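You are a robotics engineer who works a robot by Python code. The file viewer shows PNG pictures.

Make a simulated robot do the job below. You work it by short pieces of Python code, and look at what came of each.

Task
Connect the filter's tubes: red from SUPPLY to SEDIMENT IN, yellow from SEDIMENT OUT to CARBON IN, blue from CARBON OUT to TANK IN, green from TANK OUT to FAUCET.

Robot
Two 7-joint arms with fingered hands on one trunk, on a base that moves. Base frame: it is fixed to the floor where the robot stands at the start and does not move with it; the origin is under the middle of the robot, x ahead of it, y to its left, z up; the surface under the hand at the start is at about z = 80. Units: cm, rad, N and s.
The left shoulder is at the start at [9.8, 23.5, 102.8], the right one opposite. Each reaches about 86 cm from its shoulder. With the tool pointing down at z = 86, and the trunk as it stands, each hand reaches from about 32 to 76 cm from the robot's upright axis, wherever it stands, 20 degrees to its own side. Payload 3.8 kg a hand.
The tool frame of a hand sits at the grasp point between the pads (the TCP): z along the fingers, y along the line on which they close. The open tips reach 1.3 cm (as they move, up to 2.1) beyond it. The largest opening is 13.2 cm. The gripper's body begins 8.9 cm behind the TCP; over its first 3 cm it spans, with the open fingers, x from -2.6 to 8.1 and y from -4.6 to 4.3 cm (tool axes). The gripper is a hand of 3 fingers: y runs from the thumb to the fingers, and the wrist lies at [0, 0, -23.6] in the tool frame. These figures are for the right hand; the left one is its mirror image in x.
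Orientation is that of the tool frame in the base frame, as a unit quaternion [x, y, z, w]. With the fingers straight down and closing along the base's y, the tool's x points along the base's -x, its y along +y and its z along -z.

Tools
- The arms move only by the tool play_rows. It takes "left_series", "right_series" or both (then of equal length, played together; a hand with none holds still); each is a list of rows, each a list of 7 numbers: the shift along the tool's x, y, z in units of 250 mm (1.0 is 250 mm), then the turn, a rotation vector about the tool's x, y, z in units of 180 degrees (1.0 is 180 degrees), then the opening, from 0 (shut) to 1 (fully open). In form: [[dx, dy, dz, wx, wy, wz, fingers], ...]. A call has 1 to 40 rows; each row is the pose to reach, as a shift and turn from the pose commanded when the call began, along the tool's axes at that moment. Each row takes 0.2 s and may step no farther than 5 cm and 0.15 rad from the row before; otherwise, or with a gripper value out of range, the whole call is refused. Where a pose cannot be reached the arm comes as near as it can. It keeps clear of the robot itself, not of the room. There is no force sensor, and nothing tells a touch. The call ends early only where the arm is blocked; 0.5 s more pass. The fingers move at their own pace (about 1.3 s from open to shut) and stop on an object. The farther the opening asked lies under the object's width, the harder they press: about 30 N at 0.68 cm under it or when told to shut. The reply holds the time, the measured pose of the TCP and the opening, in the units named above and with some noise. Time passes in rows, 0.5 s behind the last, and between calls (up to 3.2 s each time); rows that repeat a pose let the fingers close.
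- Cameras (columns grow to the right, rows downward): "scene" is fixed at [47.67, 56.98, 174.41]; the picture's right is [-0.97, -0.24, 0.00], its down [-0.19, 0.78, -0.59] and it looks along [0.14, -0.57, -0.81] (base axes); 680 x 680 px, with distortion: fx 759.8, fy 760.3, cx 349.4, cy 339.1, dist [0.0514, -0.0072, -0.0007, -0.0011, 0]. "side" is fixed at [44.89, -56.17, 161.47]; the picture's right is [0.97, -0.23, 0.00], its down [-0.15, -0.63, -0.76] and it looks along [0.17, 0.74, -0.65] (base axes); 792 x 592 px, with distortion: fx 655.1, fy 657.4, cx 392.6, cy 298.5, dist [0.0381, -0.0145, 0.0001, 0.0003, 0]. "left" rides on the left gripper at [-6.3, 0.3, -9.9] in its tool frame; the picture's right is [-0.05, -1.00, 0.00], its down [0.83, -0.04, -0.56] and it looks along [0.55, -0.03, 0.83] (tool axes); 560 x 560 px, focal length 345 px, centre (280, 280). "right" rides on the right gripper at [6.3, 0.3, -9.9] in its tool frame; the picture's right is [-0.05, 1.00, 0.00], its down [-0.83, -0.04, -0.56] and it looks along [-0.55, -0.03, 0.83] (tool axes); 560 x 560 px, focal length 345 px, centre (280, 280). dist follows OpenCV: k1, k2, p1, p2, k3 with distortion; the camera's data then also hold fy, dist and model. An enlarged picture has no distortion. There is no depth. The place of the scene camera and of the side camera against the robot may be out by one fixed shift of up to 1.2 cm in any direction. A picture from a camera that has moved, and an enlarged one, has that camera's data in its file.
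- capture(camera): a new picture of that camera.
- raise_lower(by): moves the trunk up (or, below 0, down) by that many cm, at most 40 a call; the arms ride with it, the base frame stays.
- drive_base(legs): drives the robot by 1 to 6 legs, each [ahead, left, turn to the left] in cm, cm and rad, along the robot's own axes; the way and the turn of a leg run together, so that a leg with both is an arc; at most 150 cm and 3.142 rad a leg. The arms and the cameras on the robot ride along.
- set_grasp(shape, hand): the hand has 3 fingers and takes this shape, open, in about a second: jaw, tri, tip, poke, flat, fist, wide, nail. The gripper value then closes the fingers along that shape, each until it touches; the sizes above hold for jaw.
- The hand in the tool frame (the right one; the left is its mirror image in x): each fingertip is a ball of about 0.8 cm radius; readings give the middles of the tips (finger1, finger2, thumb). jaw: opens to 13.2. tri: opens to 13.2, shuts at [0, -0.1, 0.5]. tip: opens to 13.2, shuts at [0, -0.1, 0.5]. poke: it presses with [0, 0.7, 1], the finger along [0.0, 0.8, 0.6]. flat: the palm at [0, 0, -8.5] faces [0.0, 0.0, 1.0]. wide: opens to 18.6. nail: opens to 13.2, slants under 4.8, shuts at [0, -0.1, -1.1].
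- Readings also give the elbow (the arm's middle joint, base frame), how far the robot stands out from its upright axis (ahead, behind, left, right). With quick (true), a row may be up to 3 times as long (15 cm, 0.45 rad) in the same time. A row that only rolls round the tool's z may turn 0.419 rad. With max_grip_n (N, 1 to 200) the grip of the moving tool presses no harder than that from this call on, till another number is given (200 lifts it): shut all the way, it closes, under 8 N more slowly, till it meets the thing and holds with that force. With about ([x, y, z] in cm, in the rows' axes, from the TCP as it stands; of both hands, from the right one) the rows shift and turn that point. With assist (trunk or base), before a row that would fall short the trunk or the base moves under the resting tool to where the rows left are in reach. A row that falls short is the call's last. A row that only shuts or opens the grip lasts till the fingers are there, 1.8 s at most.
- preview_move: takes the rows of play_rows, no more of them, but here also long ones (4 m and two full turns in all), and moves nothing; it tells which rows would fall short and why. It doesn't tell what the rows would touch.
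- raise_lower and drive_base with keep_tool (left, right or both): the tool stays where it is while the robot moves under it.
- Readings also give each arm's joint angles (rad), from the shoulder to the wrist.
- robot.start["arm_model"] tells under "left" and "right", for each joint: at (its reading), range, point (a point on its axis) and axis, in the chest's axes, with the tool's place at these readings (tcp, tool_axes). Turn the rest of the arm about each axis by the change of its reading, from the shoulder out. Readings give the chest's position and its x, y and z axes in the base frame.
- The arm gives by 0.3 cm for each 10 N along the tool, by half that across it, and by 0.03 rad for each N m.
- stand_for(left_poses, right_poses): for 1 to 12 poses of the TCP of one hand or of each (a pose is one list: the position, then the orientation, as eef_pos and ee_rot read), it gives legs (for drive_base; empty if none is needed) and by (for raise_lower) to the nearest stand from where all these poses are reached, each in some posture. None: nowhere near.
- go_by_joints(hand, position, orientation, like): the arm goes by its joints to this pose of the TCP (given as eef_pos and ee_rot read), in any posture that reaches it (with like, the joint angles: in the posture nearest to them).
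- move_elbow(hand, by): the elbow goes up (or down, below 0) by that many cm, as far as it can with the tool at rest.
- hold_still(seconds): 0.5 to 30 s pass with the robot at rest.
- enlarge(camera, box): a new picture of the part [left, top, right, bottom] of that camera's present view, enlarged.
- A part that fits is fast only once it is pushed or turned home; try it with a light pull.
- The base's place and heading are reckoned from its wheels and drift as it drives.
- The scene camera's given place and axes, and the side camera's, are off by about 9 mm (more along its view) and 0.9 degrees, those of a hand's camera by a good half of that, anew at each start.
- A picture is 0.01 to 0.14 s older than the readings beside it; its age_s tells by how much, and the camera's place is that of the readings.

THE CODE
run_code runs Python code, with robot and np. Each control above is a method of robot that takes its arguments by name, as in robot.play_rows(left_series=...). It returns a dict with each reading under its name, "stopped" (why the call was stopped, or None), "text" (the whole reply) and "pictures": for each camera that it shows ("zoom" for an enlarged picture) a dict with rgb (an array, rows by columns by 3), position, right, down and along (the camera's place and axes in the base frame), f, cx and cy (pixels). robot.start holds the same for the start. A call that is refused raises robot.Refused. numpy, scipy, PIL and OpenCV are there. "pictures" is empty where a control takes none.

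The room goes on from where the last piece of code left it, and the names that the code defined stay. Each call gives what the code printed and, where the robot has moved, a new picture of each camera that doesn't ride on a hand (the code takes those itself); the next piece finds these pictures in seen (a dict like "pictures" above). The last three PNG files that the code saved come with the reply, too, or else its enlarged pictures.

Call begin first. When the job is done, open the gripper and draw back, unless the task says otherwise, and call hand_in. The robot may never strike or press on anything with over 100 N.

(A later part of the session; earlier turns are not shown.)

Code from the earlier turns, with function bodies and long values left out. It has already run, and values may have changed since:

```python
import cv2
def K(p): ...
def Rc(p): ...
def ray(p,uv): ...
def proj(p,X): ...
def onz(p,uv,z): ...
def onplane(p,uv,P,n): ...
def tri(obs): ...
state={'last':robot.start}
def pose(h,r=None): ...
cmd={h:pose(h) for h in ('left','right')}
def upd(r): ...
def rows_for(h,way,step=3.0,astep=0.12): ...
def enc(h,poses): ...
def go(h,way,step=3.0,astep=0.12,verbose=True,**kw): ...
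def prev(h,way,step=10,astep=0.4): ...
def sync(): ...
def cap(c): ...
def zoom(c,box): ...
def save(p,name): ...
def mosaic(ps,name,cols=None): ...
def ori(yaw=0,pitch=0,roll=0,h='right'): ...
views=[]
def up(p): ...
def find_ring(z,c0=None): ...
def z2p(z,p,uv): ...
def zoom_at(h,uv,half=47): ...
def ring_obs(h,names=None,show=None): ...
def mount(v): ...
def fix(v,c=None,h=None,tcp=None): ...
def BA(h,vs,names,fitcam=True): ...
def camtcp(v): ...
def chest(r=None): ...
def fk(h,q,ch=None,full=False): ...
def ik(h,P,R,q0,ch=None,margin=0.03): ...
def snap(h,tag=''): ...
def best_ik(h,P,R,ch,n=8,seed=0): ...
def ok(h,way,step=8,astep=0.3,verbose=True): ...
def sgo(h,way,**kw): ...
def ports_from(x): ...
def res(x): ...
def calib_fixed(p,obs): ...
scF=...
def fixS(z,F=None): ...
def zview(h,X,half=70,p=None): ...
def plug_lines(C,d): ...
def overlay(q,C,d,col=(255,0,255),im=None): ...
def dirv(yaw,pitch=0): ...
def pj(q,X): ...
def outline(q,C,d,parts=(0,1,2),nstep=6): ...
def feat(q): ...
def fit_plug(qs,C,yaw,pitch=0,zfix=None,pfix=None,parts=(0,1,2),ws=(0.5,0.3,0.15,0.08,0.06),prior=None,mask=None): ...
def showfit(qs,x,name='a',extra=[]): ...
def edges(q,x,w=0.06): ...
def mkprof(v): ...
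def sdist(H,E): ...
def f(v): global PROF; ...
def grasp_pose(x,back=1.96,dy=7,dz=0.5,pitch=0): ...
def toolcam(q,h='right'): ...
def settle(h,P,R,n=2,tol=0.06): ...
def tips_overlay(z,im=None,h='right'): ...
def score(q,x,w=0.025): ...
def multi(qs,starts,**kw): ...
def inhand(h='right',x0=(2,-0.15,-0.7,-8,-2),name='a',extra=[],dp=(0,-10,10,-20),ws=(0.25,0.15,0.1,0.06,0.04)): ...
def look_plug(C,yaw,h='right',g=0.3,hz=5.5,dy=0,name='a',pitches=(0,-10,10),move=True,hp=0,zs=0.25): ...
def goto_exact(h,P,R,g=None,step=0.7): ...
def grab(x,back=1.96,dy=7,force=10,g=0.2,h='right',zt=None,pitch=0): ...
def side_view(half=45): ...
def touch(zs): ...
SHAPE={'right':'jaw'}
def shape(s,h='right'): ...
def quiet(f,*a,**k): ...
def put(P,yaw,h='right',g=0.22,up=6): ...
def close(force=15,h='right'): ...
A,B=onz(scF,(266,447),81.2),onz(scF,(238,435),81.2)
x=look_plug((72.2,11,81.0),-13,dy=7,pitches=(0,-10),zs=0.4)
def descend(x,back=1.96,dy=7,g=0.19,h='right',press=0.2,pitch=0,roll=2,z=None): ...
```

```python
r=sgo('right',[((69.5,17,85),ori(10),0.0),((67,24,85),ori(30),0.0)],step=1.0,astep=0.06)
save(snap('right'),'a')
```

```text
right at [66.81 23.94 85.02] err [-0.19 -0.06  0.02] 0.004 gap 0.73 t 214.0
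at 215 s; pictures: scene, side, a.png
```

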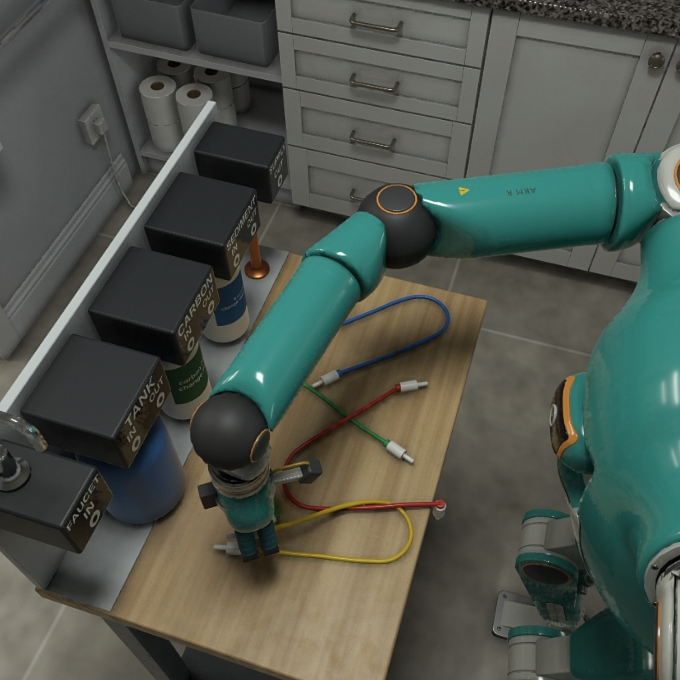

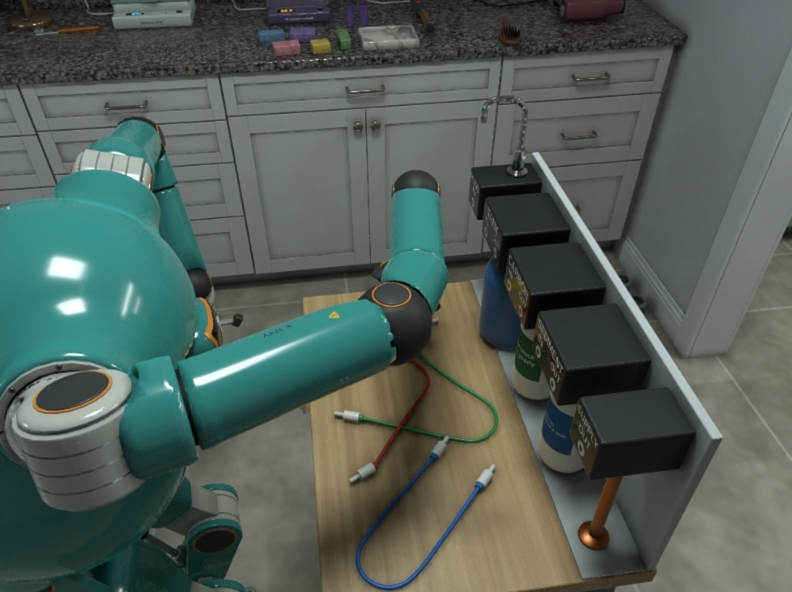

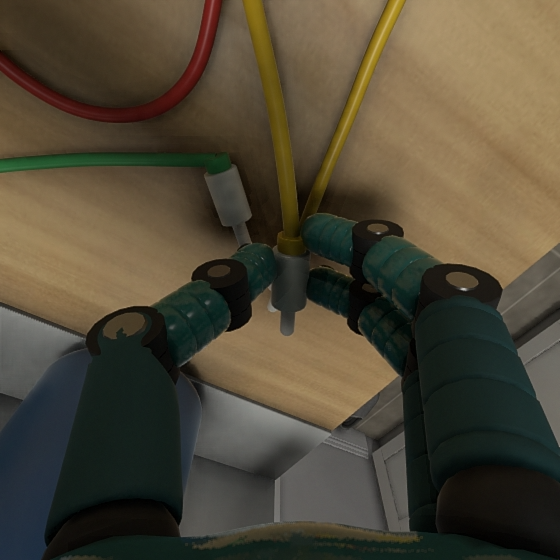

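```python
save(zoom('scene',[290,440,470,620]),'a')
r=sgo('right',[((63,29,87),ori(55),0.0),((59,35,89),ori(75),0.0)],step=1.0,astep=0.06)
save(zoom('scene',[270,440,490,660]),'b')
```

```text
right at [58.77 34.89 89.09] err [-0.23 -0.11  0.09] 0.004 gap 0.73 t 219.2
at 220 s; pictures: scene, side, a.png, b.png
```

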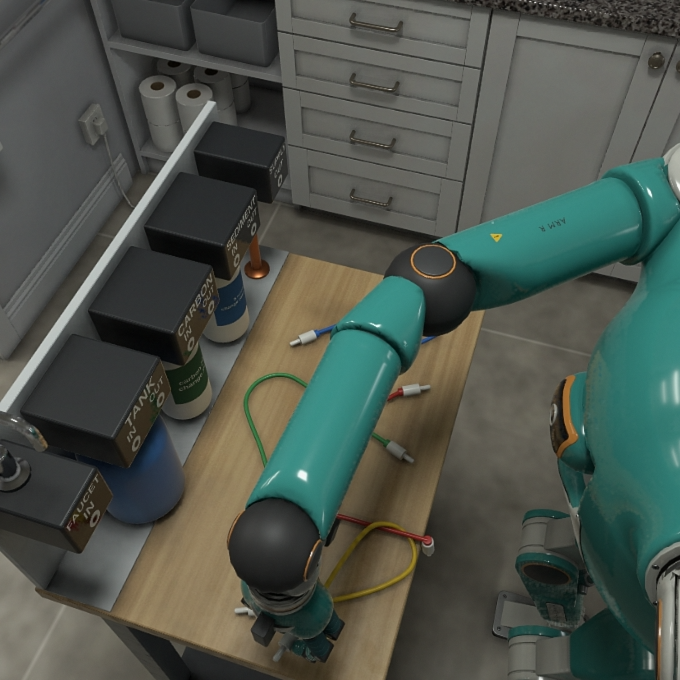

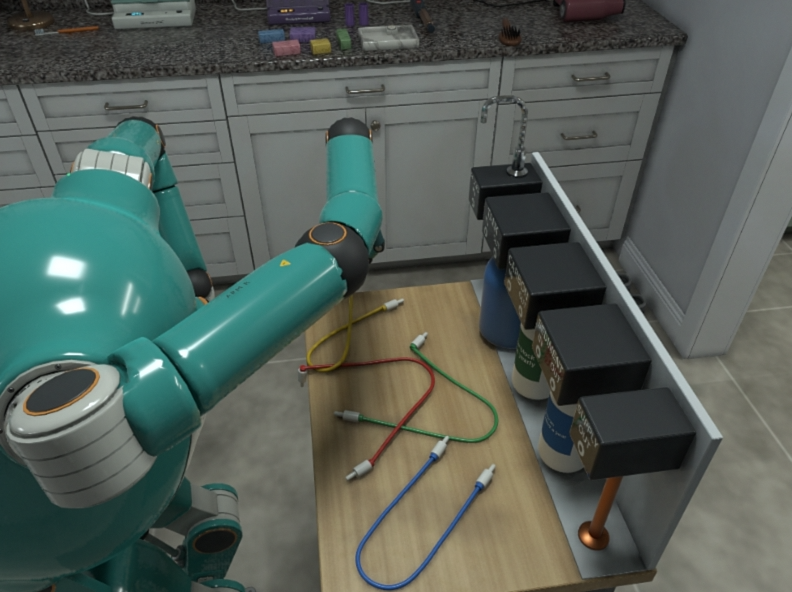

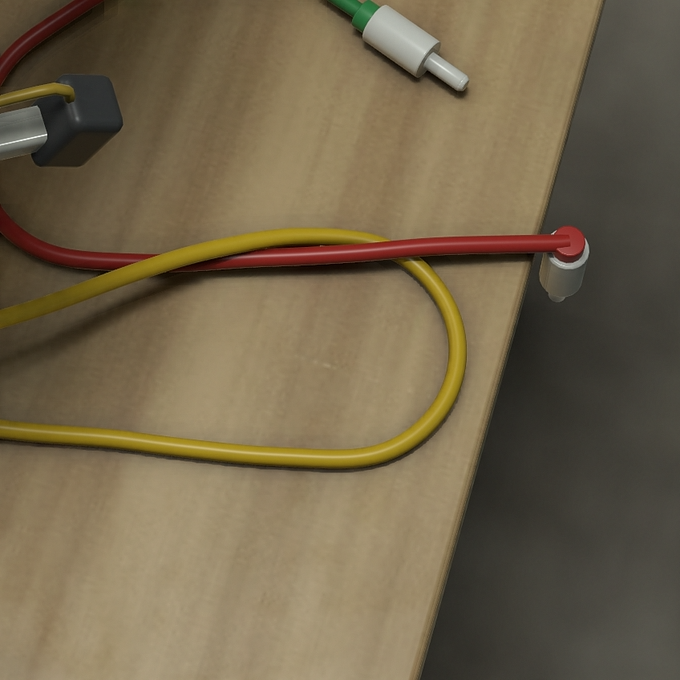

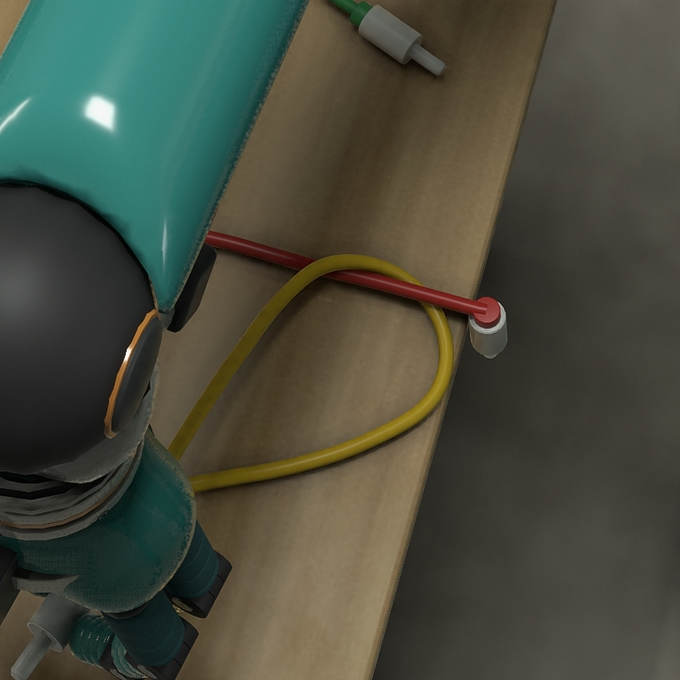

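```python
r=sgo('right',[((55,33,97),ori(75),0.0),((54,31,104),ori(75,10),0.0)],step=1.0,astep=0.06)
save(snap('right'),'a')
save(zoom('side',[270,250,480,420]),'b')
```

```text
right at [ 53.94  30.85 104.08] err [-0.06 -0.15  0.08] 0.003 gap 0.71 t 227.8
at 229 s; pictures: scene, side, a.png, b.png
```

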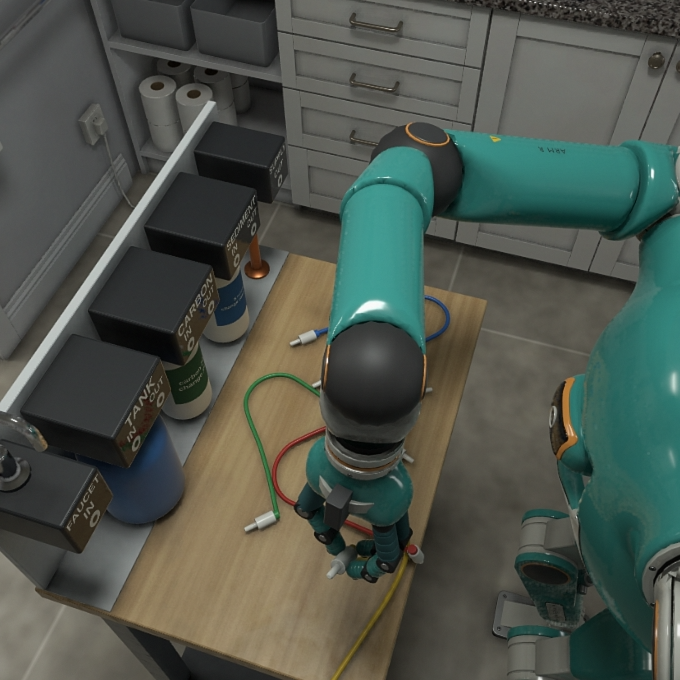

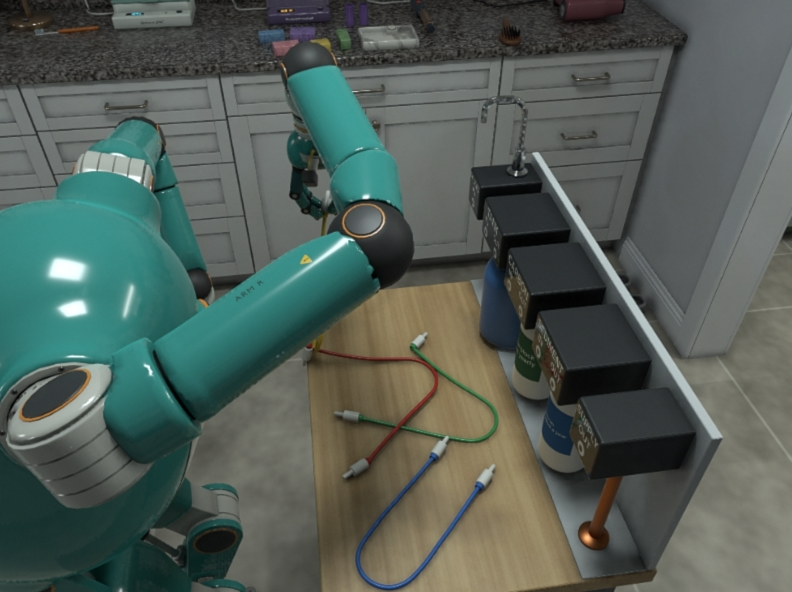

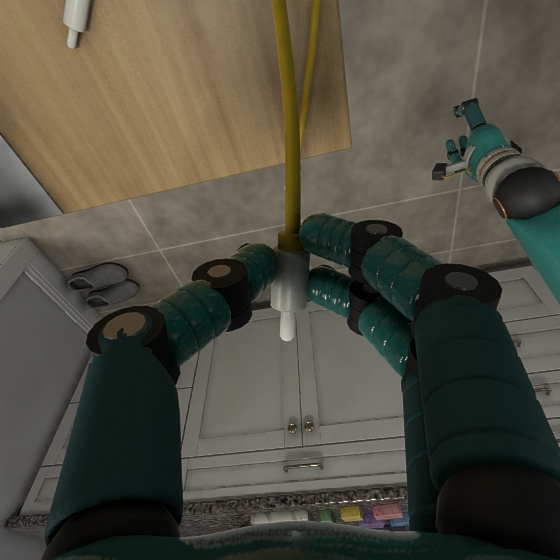

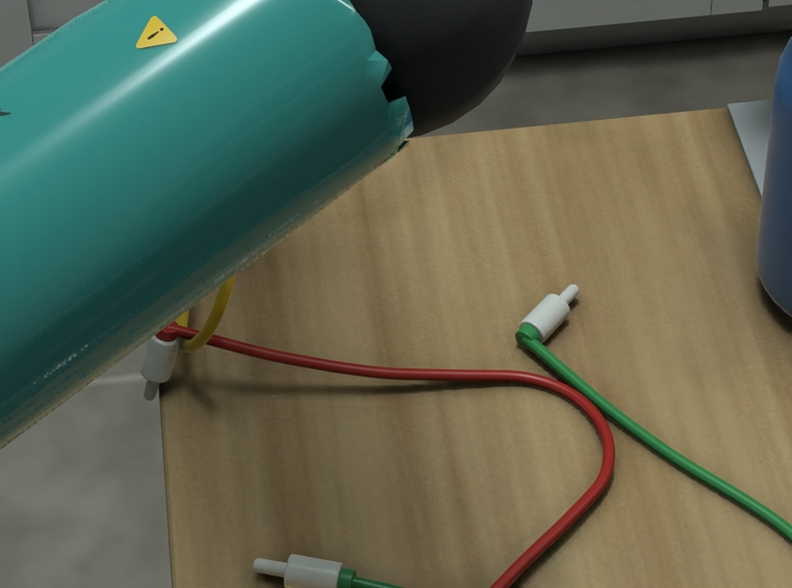

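```python
r=sgo('right',[((57,24,110),ori(70,25),0.0),((60,17,114),ori(60,35),0.0)],step=1.0,astep=0.06)
save(snap('right'),'a')
```

```text
right at [ 59.96  16.89 114.06] err [-0.04 -0.11  0.06] 0.004 gap 0.02 t 234.0
at 234 s; pictures: scene, side, a.png
```

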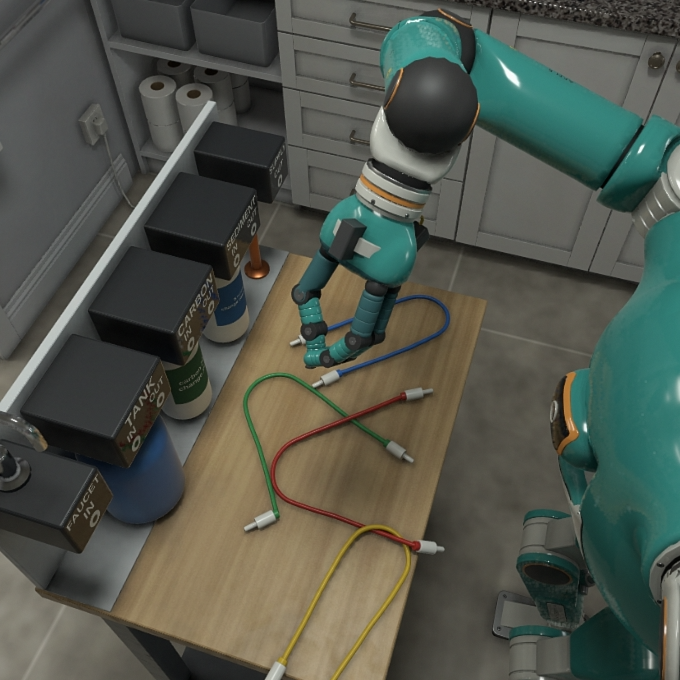

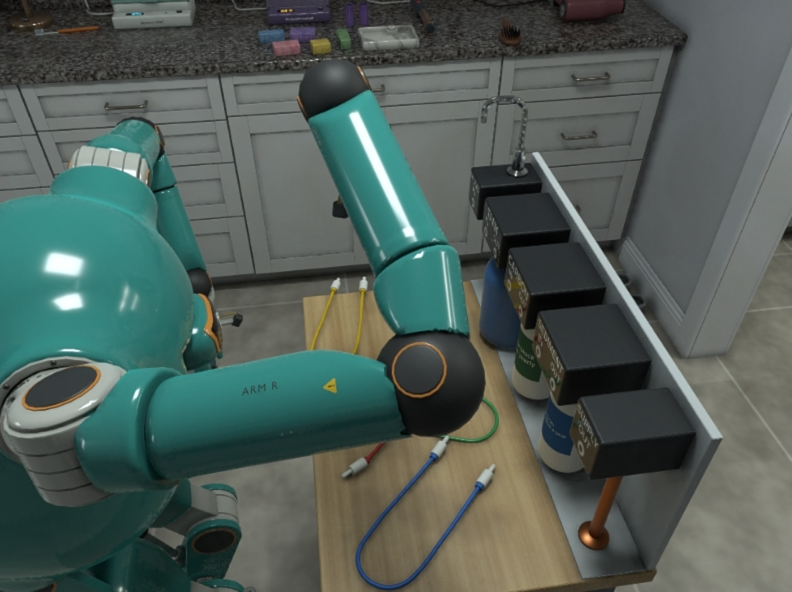

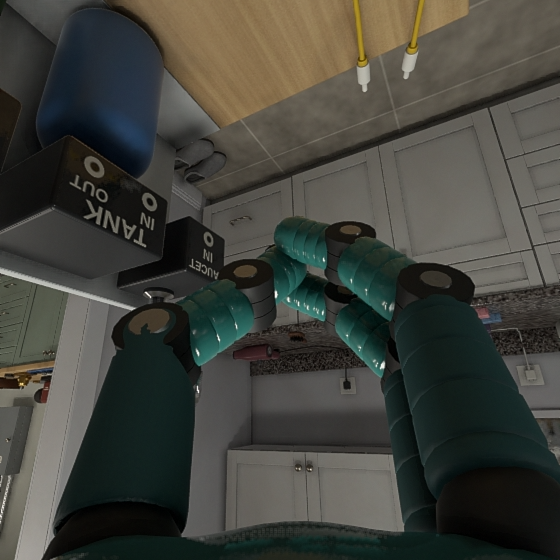

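```python
def crop(v,box=(230,190,350,370),k=4):
    im=cv2.resize(v['rgb'][box[1]:box[3],box[0]:box[2]],None,fx=k,fy=k,interpolation=cv2.INTER_CUBIC); q=dict(v); q.pop('_f',None)
    q['rgb']=im; q['f']=v['f']*k; q['cx']=(v['cx']-box[0])*k; q['cy']=(v['cy']-box[1])*k; return q
ims=[]
for v in views[-4:-1]:
    q=toolcam(crop(v)); print(v['tcp'][0])
    xx=multi([q],[np.r_[1.95,-0.1,-0.55,-5,a] for a in (5,15,25,35)],ws=(0.3,0.2,0.1,0.06),prior=lambda y:[(y[2]-1.5*np.sin(np.radians(y[4]))+0.6)/0.15])
    ims.append(np.clip(255*(overlay(q,xx[:3],dirv(xx[3],xx[4]))/255.)**0.7,0,255).astype(np.uint8))
mosaic(ims,'a')
r=sgo('right',[((58,12,104),ori(60,10),0.5)])
r=upd(robot.hold_still(seconds=8))
save(zoom('side',[280,250,460,400]),'b')
```

```text
[70.32 11.22 84.26]
0.336 [ 2.05 -0.11 -0.71 -5.28  7.29]
0.336 [ 2.05 -0.11 -0.71 -5.28  7.31]
0.334 [ 2.05 -0.11 -0.71 -5.46  7.55]
[66.81 23.92 85.01]
0.36 [ 2.06 -0.1  -0.7  -5.44  6.1 ]
0.36 [ 1.99 -0.1  -0.64 -5.45  6.17]
0.359 [ 1.99 -0.1  -0.64 -5.64  6.29]
[ 53.81  30.9  104.09]
0.336 [ 2.05 -0.1  -0.45 -5.5  14.9 ]
0.334 [ 2.06 -0.1  -0.47 -5.47 14.91]
0.333 [ 2.06 -0.1  -0.47 -5.49 14.95]
right at [ 57.76  11.84 104.07] err [-0.24 -0.16  0.07] 0.003 gap 6.58 t 235.5
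at 244 s; pictures: scene, side, a.png, b.png
```

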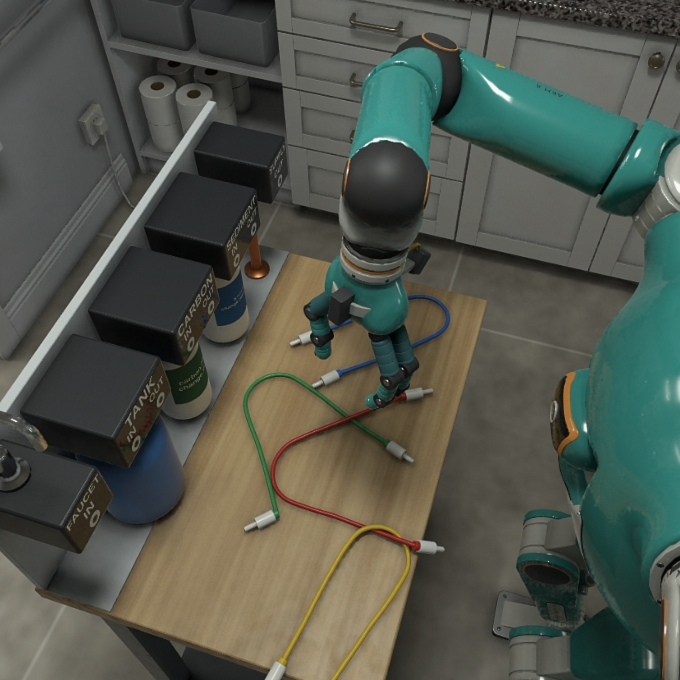

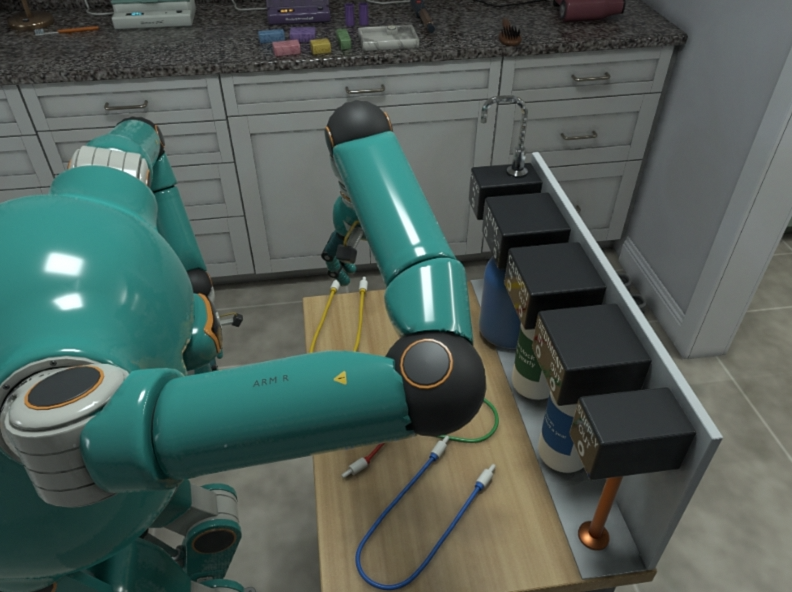

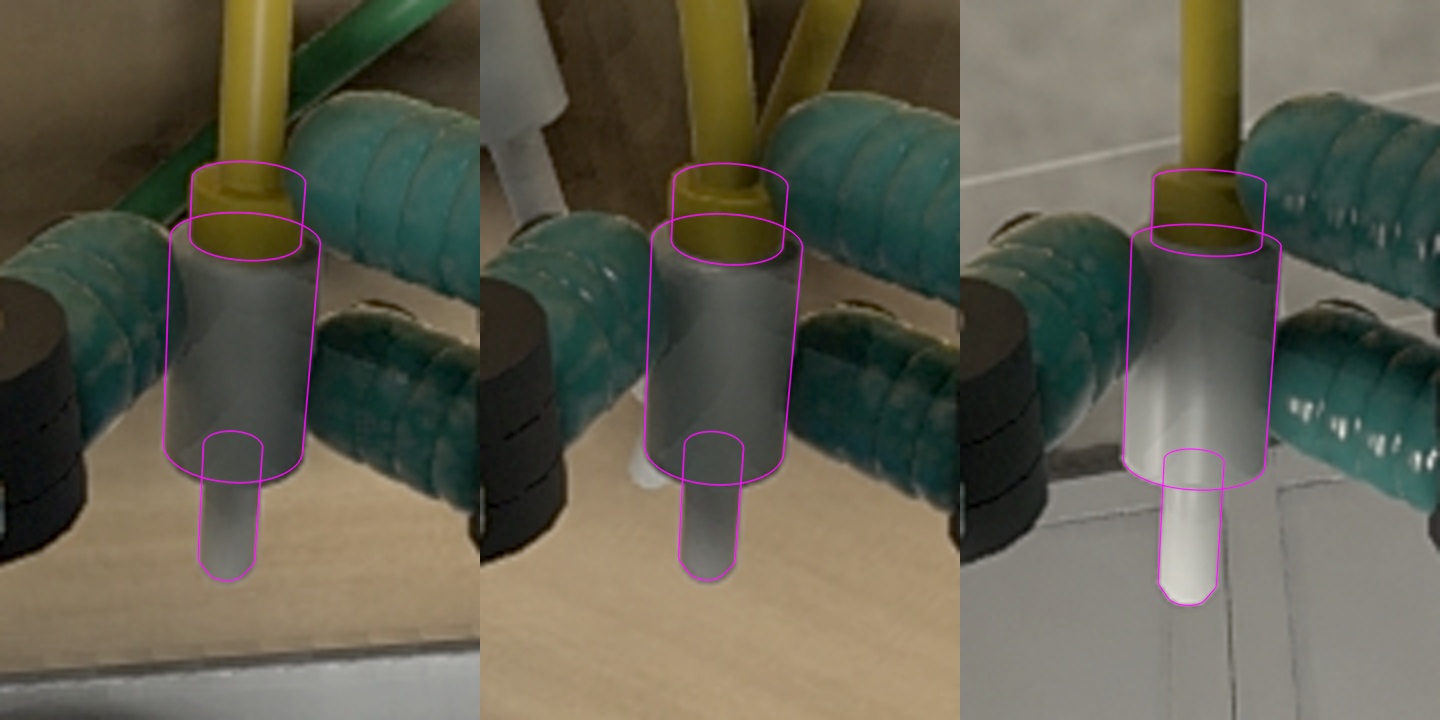

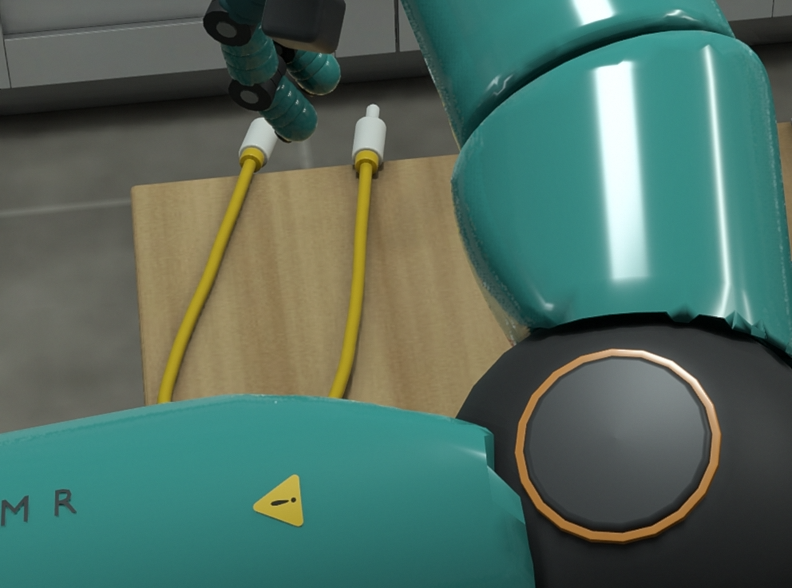

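```python
A,B=onz(scF,(406,396),80.8),onz(scF,(432,390),80.8); yaw=np.degrees(np.arctan2(*(B-A)[1::-1])); print(A,B,yaw)
r=sgo('right',[((58,3,95),ori(-30),0.5)],verbose=False)
r=sgo('right',[((54,0,90),ori(-130),0.5)],verbose=False)
shape('nail'); r=go('right',[(None,None,0.3)],verbose=False)
x=look_plug(B-1.58*dirv(yaw),yaw,dy=7,pitches=(0,),hz=4.5); print(state['last']['right_joint angles'])
```

```text
[52.82 -0.59 80.8 ] [49.43 -2.37 80.8 ] -152.24451757190116
0.472 [  50.94   -2.02   80.84 -154.05    0.28]
0.472 [  50.94   -2.02   80.84 -154.05    0.31]
0.429 [  50.77   -2.12   80.71 -153.46   -6.53]
[1.778, 1.04, -1.337, 2.344, 1.522, -1.468, 2.662]
at 255 s; pictures: scene, side, a.png
```

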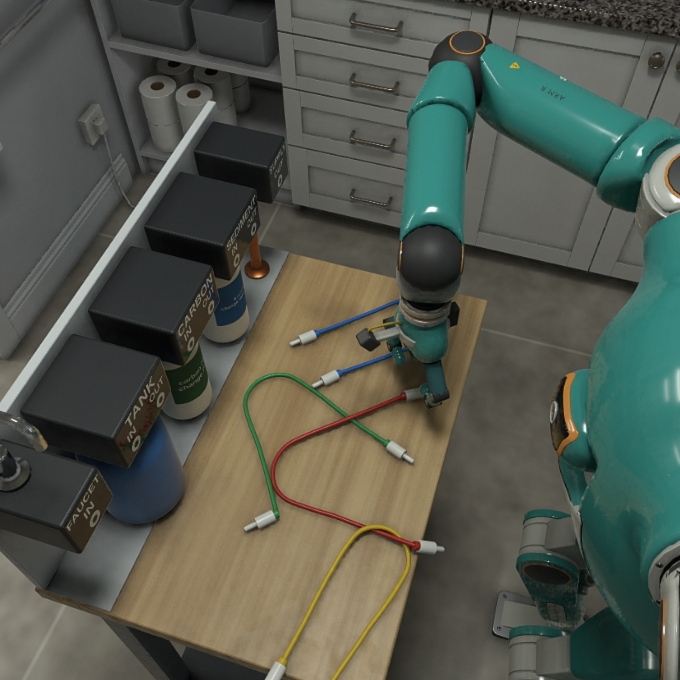

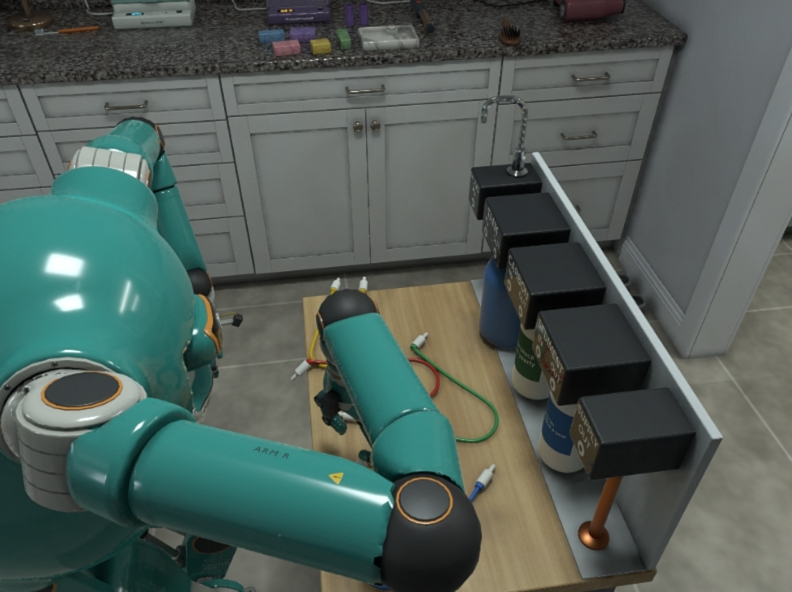

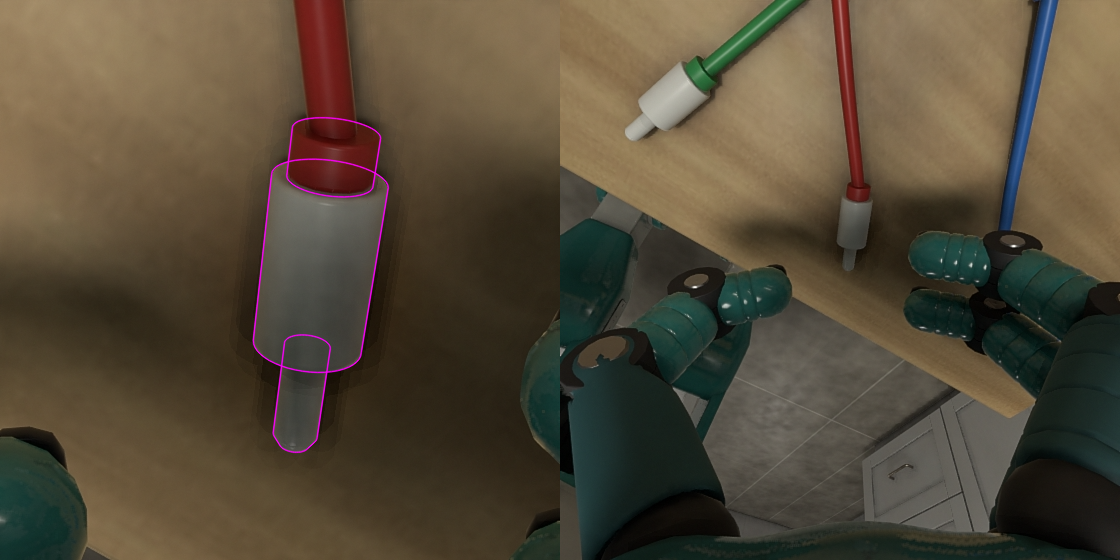

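```python
def inhand(h='right',x0=None,name='a',extra=[],dp=(0,-8,8),ws=(0.25,0.15,0.1,0.06,0.04),zs=0.15):
    zc={'jaw':-0.6,'nail':1.05}[SHAPE[h]]
    x0=np.array((2,-0.15,zc,-7,0) if x0 is None else x0,float)
    p=snap(h); q0=toolcam(p,h); z=dict(zoom_at(h,pj(q0,(1.2,-0.1,zc+0.1))[0],70 if zc<0 else 80)); z['h']=h; z['tcp']=p['tcp']; q=toolcam(z,h)
    mid=x0[:3]-1.5*dirv(x0[3],x0[4])
    def prior(y):
        m=y[:3]-1.5*dirv(y[3],y[4]); return [(m[2]-zc)/zs]
    x=multi([q],[np.r_[mid+1.5*dirv(x0[3],x0[4]+a),x0[3],x0[4]+a] for a in dp],ws=ws,prior=prior)
    if name: mosaic([overlay(q,x[:3],dirv(x[3],x[4])),p]+extra,name,2)
    state['inq']=(q,p); return x
r=descend(x,back=1.93,g=0.19,press=0.2,roll=0)
xh=inhand(name='a')
r=close(15)
r=go('right',[(cmd['right'][0]+[0,0,2.4],None,0.0)],step=0.6)
xh=inhand(x0=xh,name='b')
```

```text
right at [52.7  -1.01 79.7 ] err [-0.06 -0.05  0.4 ] 0.004 gap 2.53 t 257.4
aim [52.67 -1.16 79.6 ]
0.475 [ 1.87 -0.25  1.08 -7.06  0.15]
0.475 [ 1.87 -0.25  1.08 -7.06  0.15]
0.475 [ 1.87 -0.25  1.08 -7.07  0.14]
right at [52.68 -0.87 79.64] err [-0.08  0.09  0.34] 0.003 gap 1.2 t 259.2
[[1.16, 1.3, -1.25], [-1.21, 1.26, -1.24], [-0.01, -1.35, -1.44]]
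right at [52.58 -1.18 81.83] err [-0.18 -0.22  0.13] 0.003 gap 1.14 t 260.3
0.4 [ 2.04 -0.09  1.06 -4.31  0.76]
0.399 [ 2.03 -0.09  1.06 -4.33  0.8 ]
0.398 [ 2.05 -0.09  1.05 -4.33  0.73]
at 260 s; pictures: scene, side, a.png, b.png
```

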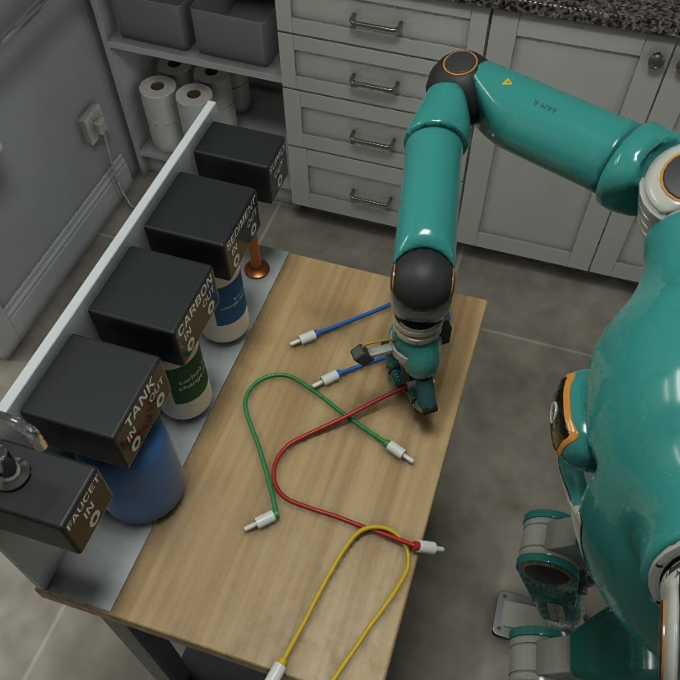

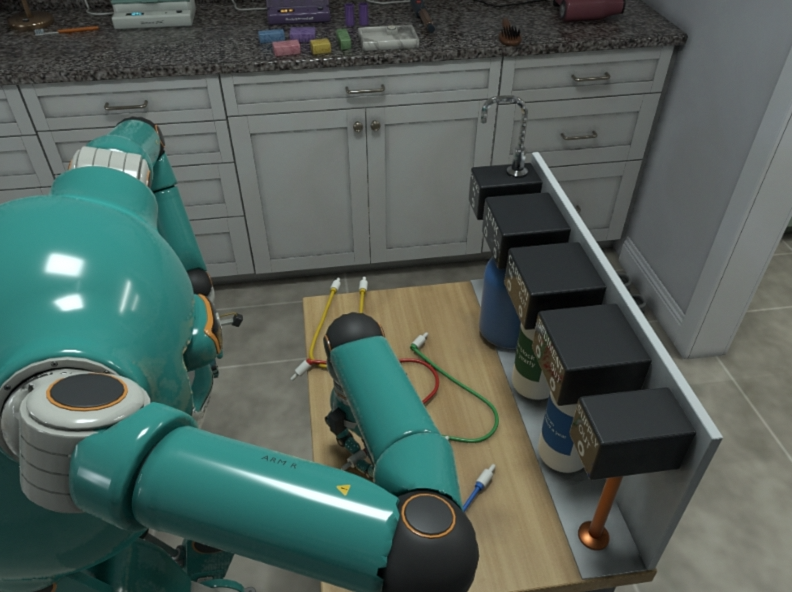

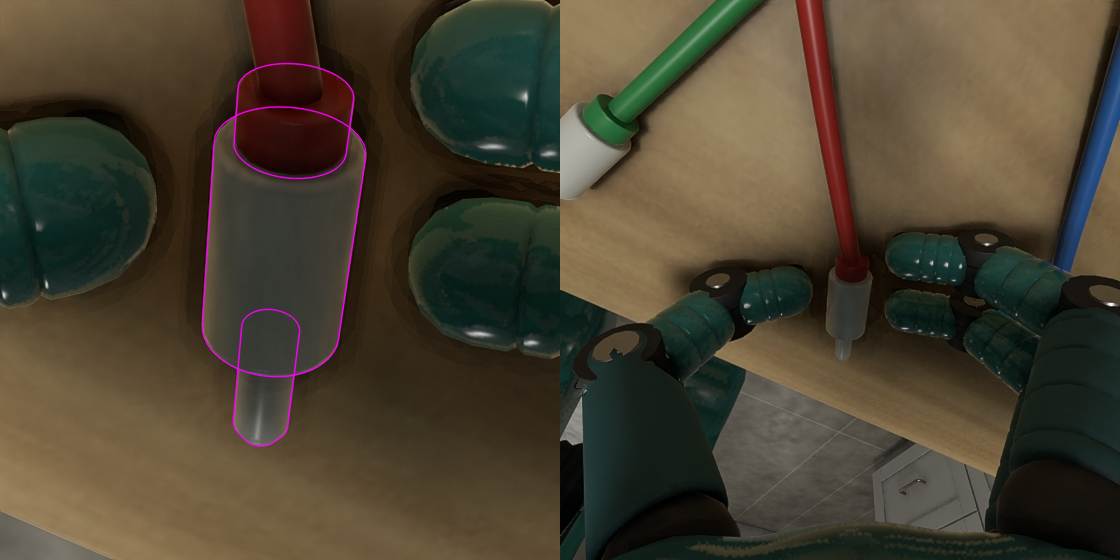

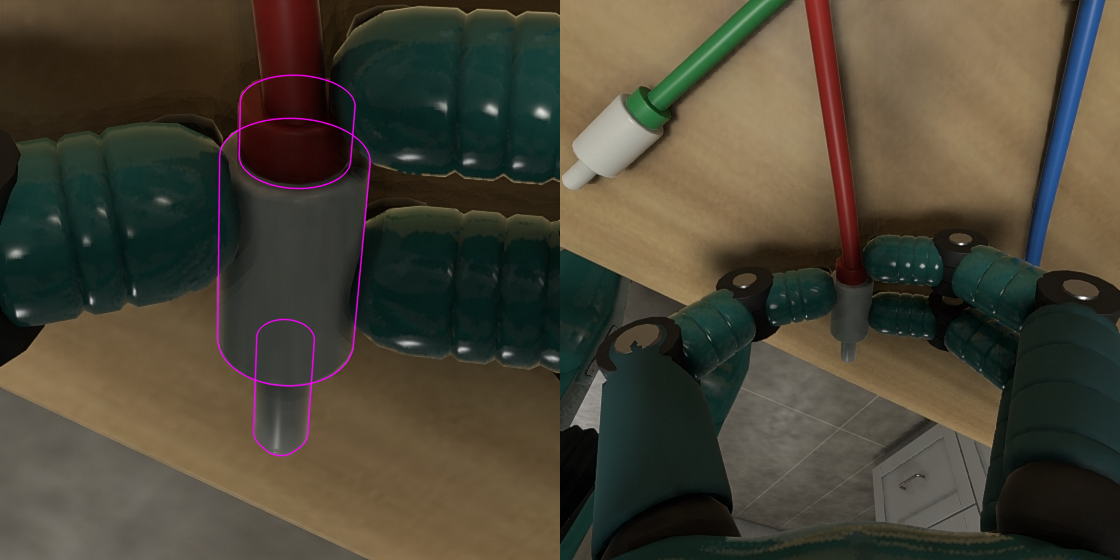

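```python
r=go('right',[(None,None,0.0,3)],max_grip_n=25); print(r['right_fingertips'])
xh=inhand(x0=xh,dp=(0,),name=None)
def carry(way,step=1.0,astep=0.06,h='right'):
    global xh
    for P,R in way:
        r=sgo(h,[(P,R,0.0)],step=step,astep=astep,verbose=False)
        xh=quiet(inhand,h,x0=xh,dp=(0,),name=None); print(np.array(P),'plug',xh,'gap',r[h+'_finger_gap'],np.array(r[h+'_fingertips'])[:,1:].ravel())
    q,p=state['inq']; mosaic([overlay(q,xh[:3],dirv(xh[3],xh[4])),p],'a',2)
carry([((55,-3,85),ori(-125)),((61,-7,86),ori(-95)),((66,-13,86),ori(-70))])
```

```text
right at [52.58 -1.18 81.79] err [-0.18 -0.22  0.09] 0.002 gap 0.96 t 261.0
[[1.16, 1.18, -1.15], [-1.2, 1.25, -1.06], [0.03, -1.21, -1.32]]
0.378 [ 2.11 -0.1   0.97 -4.88  0.94]
[55 -3 85] plug [ 2.11 -0.1   0.93 -4.52  0.65] gap 0.96 [ 1.18 -1.15  1.25 -1.06 -1.21 -1.32]
[61 -7 86] plug [ 2.16 -0.11  0.89 -4.64  1.24] gap 0.96 [ 1.2  -1.06  1.25 -1.06 -1.21 -1.32]
[ 66 -13  86] plug [ 2.04 -0.11  1.01 -4.93  0.93] gap 0.96 [ 1.3  -1.2   1.25 -1.06 -1.21 -1.32]
at 267 s; pictures: scene, side, a.png
```

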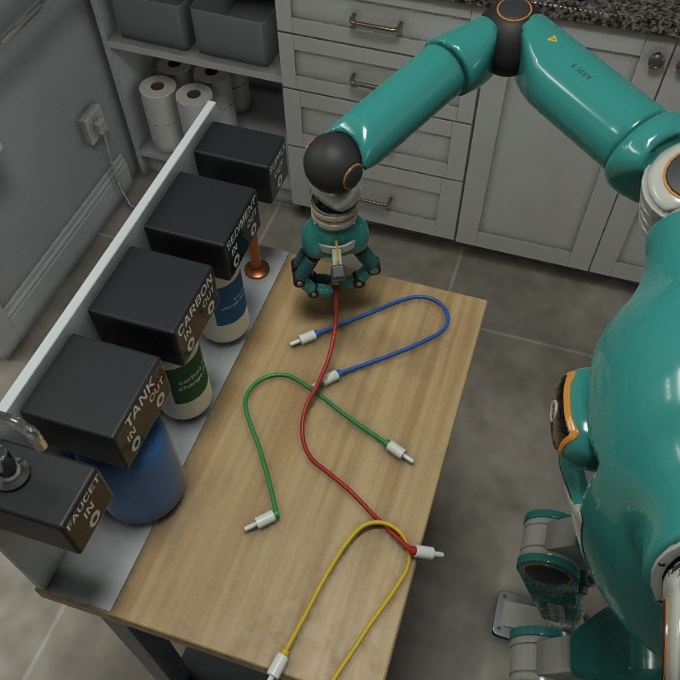

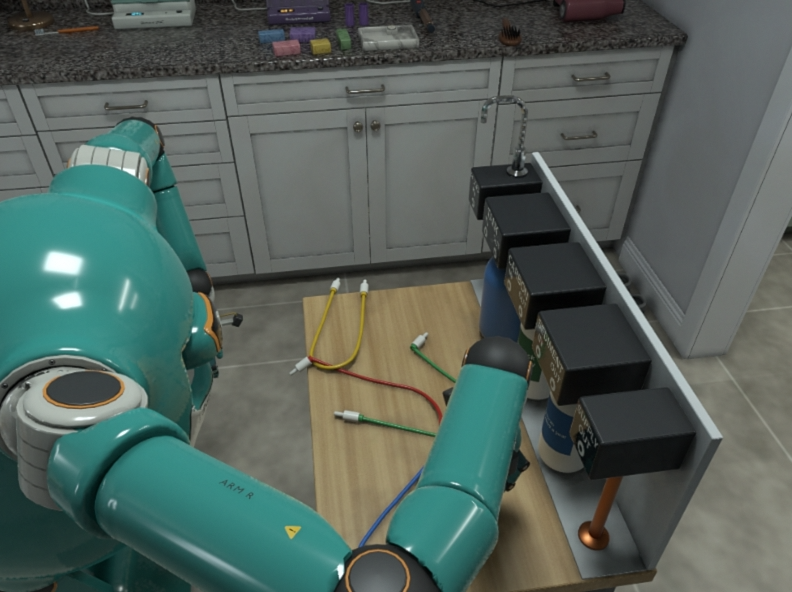

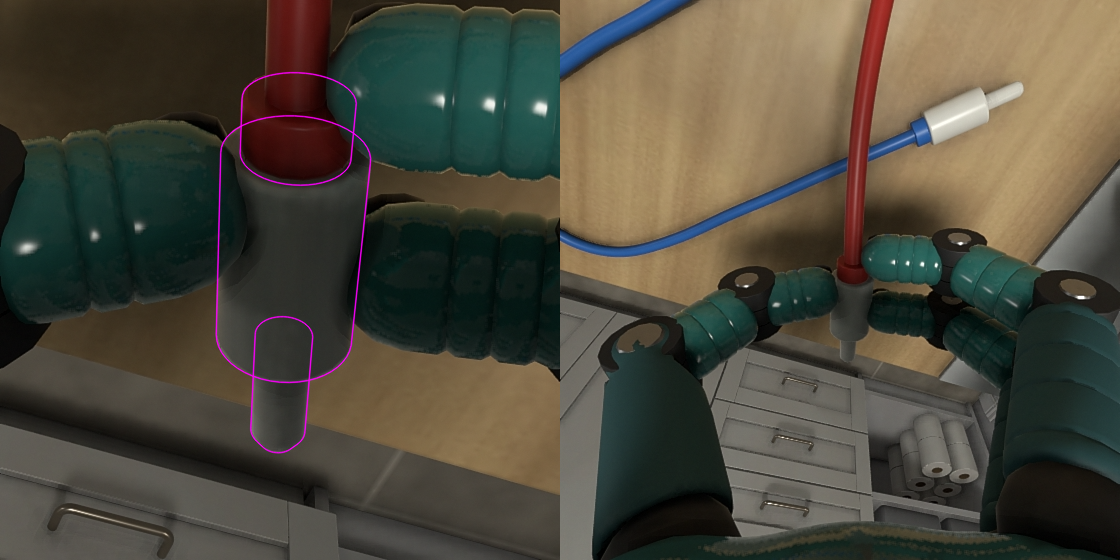

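```python
carry([((67,-19,86),ori(-65)),((67,-25,86),ori(-65))],step=0.7)
save(zoom('scene',[280,440,480,640]),'b')
```

```text
[ 67 -19  86] plug [ 2.04 -0.11  0.99 -5.32  1.72] gap 0.95 [ 1.3  -1.2   1.25 -1.06 -1.21 -1.32]
[ 67 -25  86] plug [ 2.01 -0.12  1.05 -5.3   0.79] gap 0.95 [ 1.3  -1.2   1.25 -1.06 -1.21 -1.32]
at 273 s; pictures: scene, side, a.png, b.png
```

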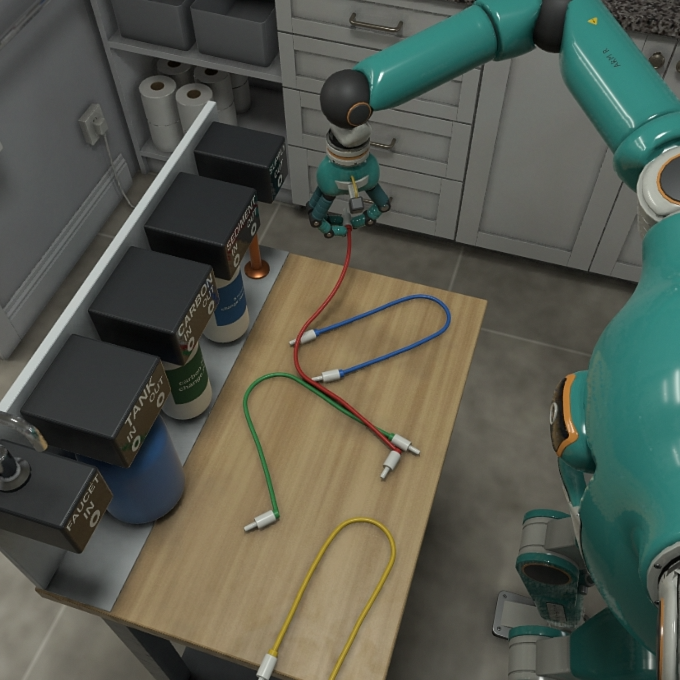

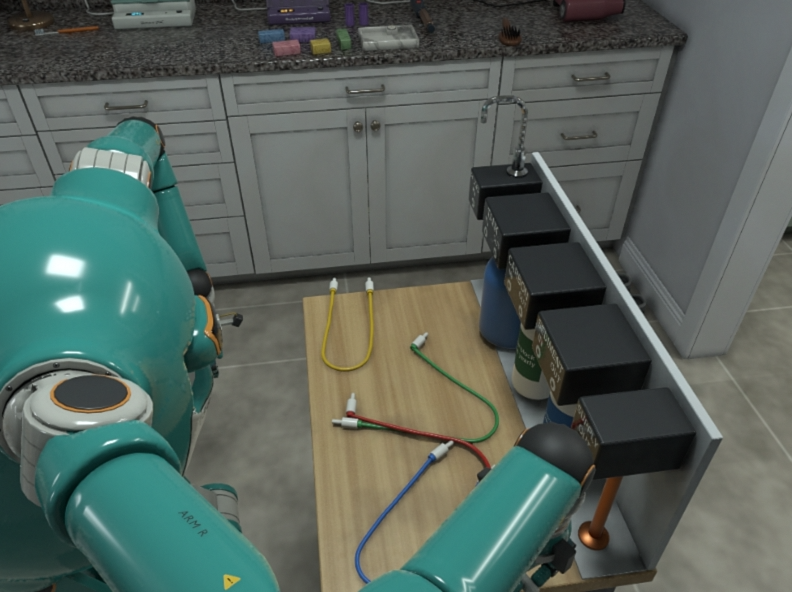

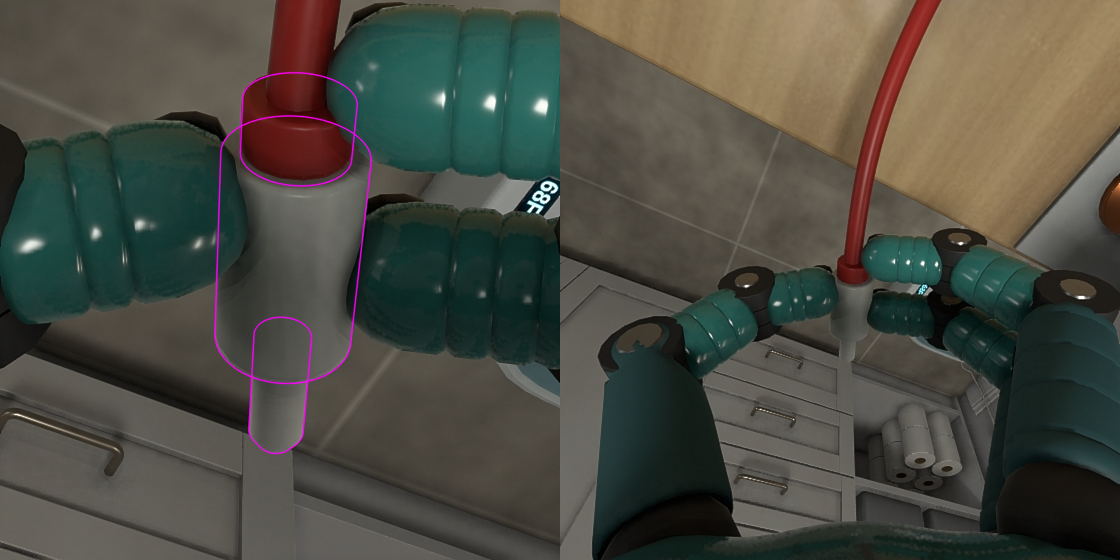

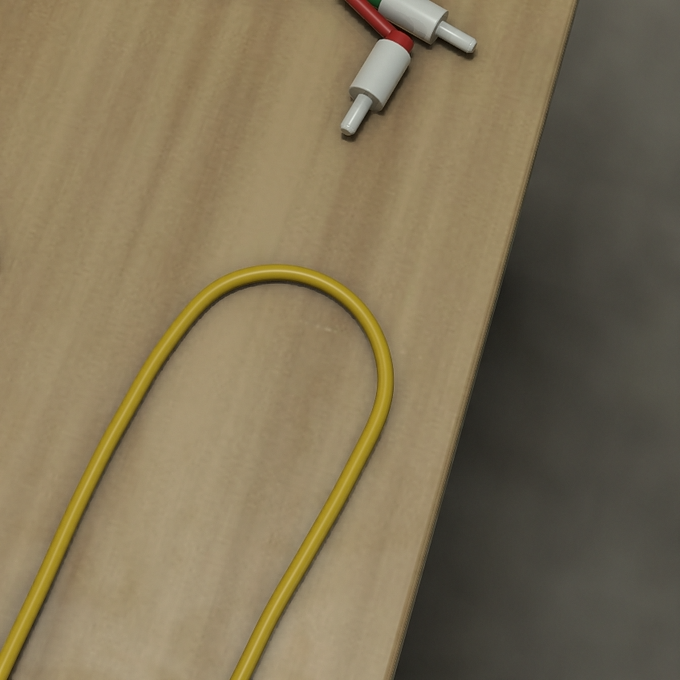

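```python
carry([((65,-19,92),ori(-60)),((65,-13,96),ori(-45)),((66,-7,99),ori(-22)),((68,-3,99.5),ori(0))],step=1.0)
```

```text
[ 65 -19  92] plug [ 2.14 -0.13  0.93 -5.44  2.75] gap 0.95 [ 1.21 -1.14  1.25 -1.06 -1.21 -1.32]
[ 65 -13  96] plug [ 2.03 -0.15  1.13 -6.08  4.58] gap 0.95 [ 1.19 -1.19  1.25 -1.06 -1.21 -1.32]
[66 -7 99] plug [ 2.12 -0.17  1.11 -6.4   7.66] gap 0.92 [ 1.19 -1.19  1.25 -1.06 -1.21 -1.32]
[68.  -3.  99.5] plug [ 2.08 -0.17  1.16 -6.37  7.64] gap 0.92 [ 1.19 -1.19  1.25 -1.06 -1.21 -1.32]
at 283 s; pictures: scene, side, a.png
```

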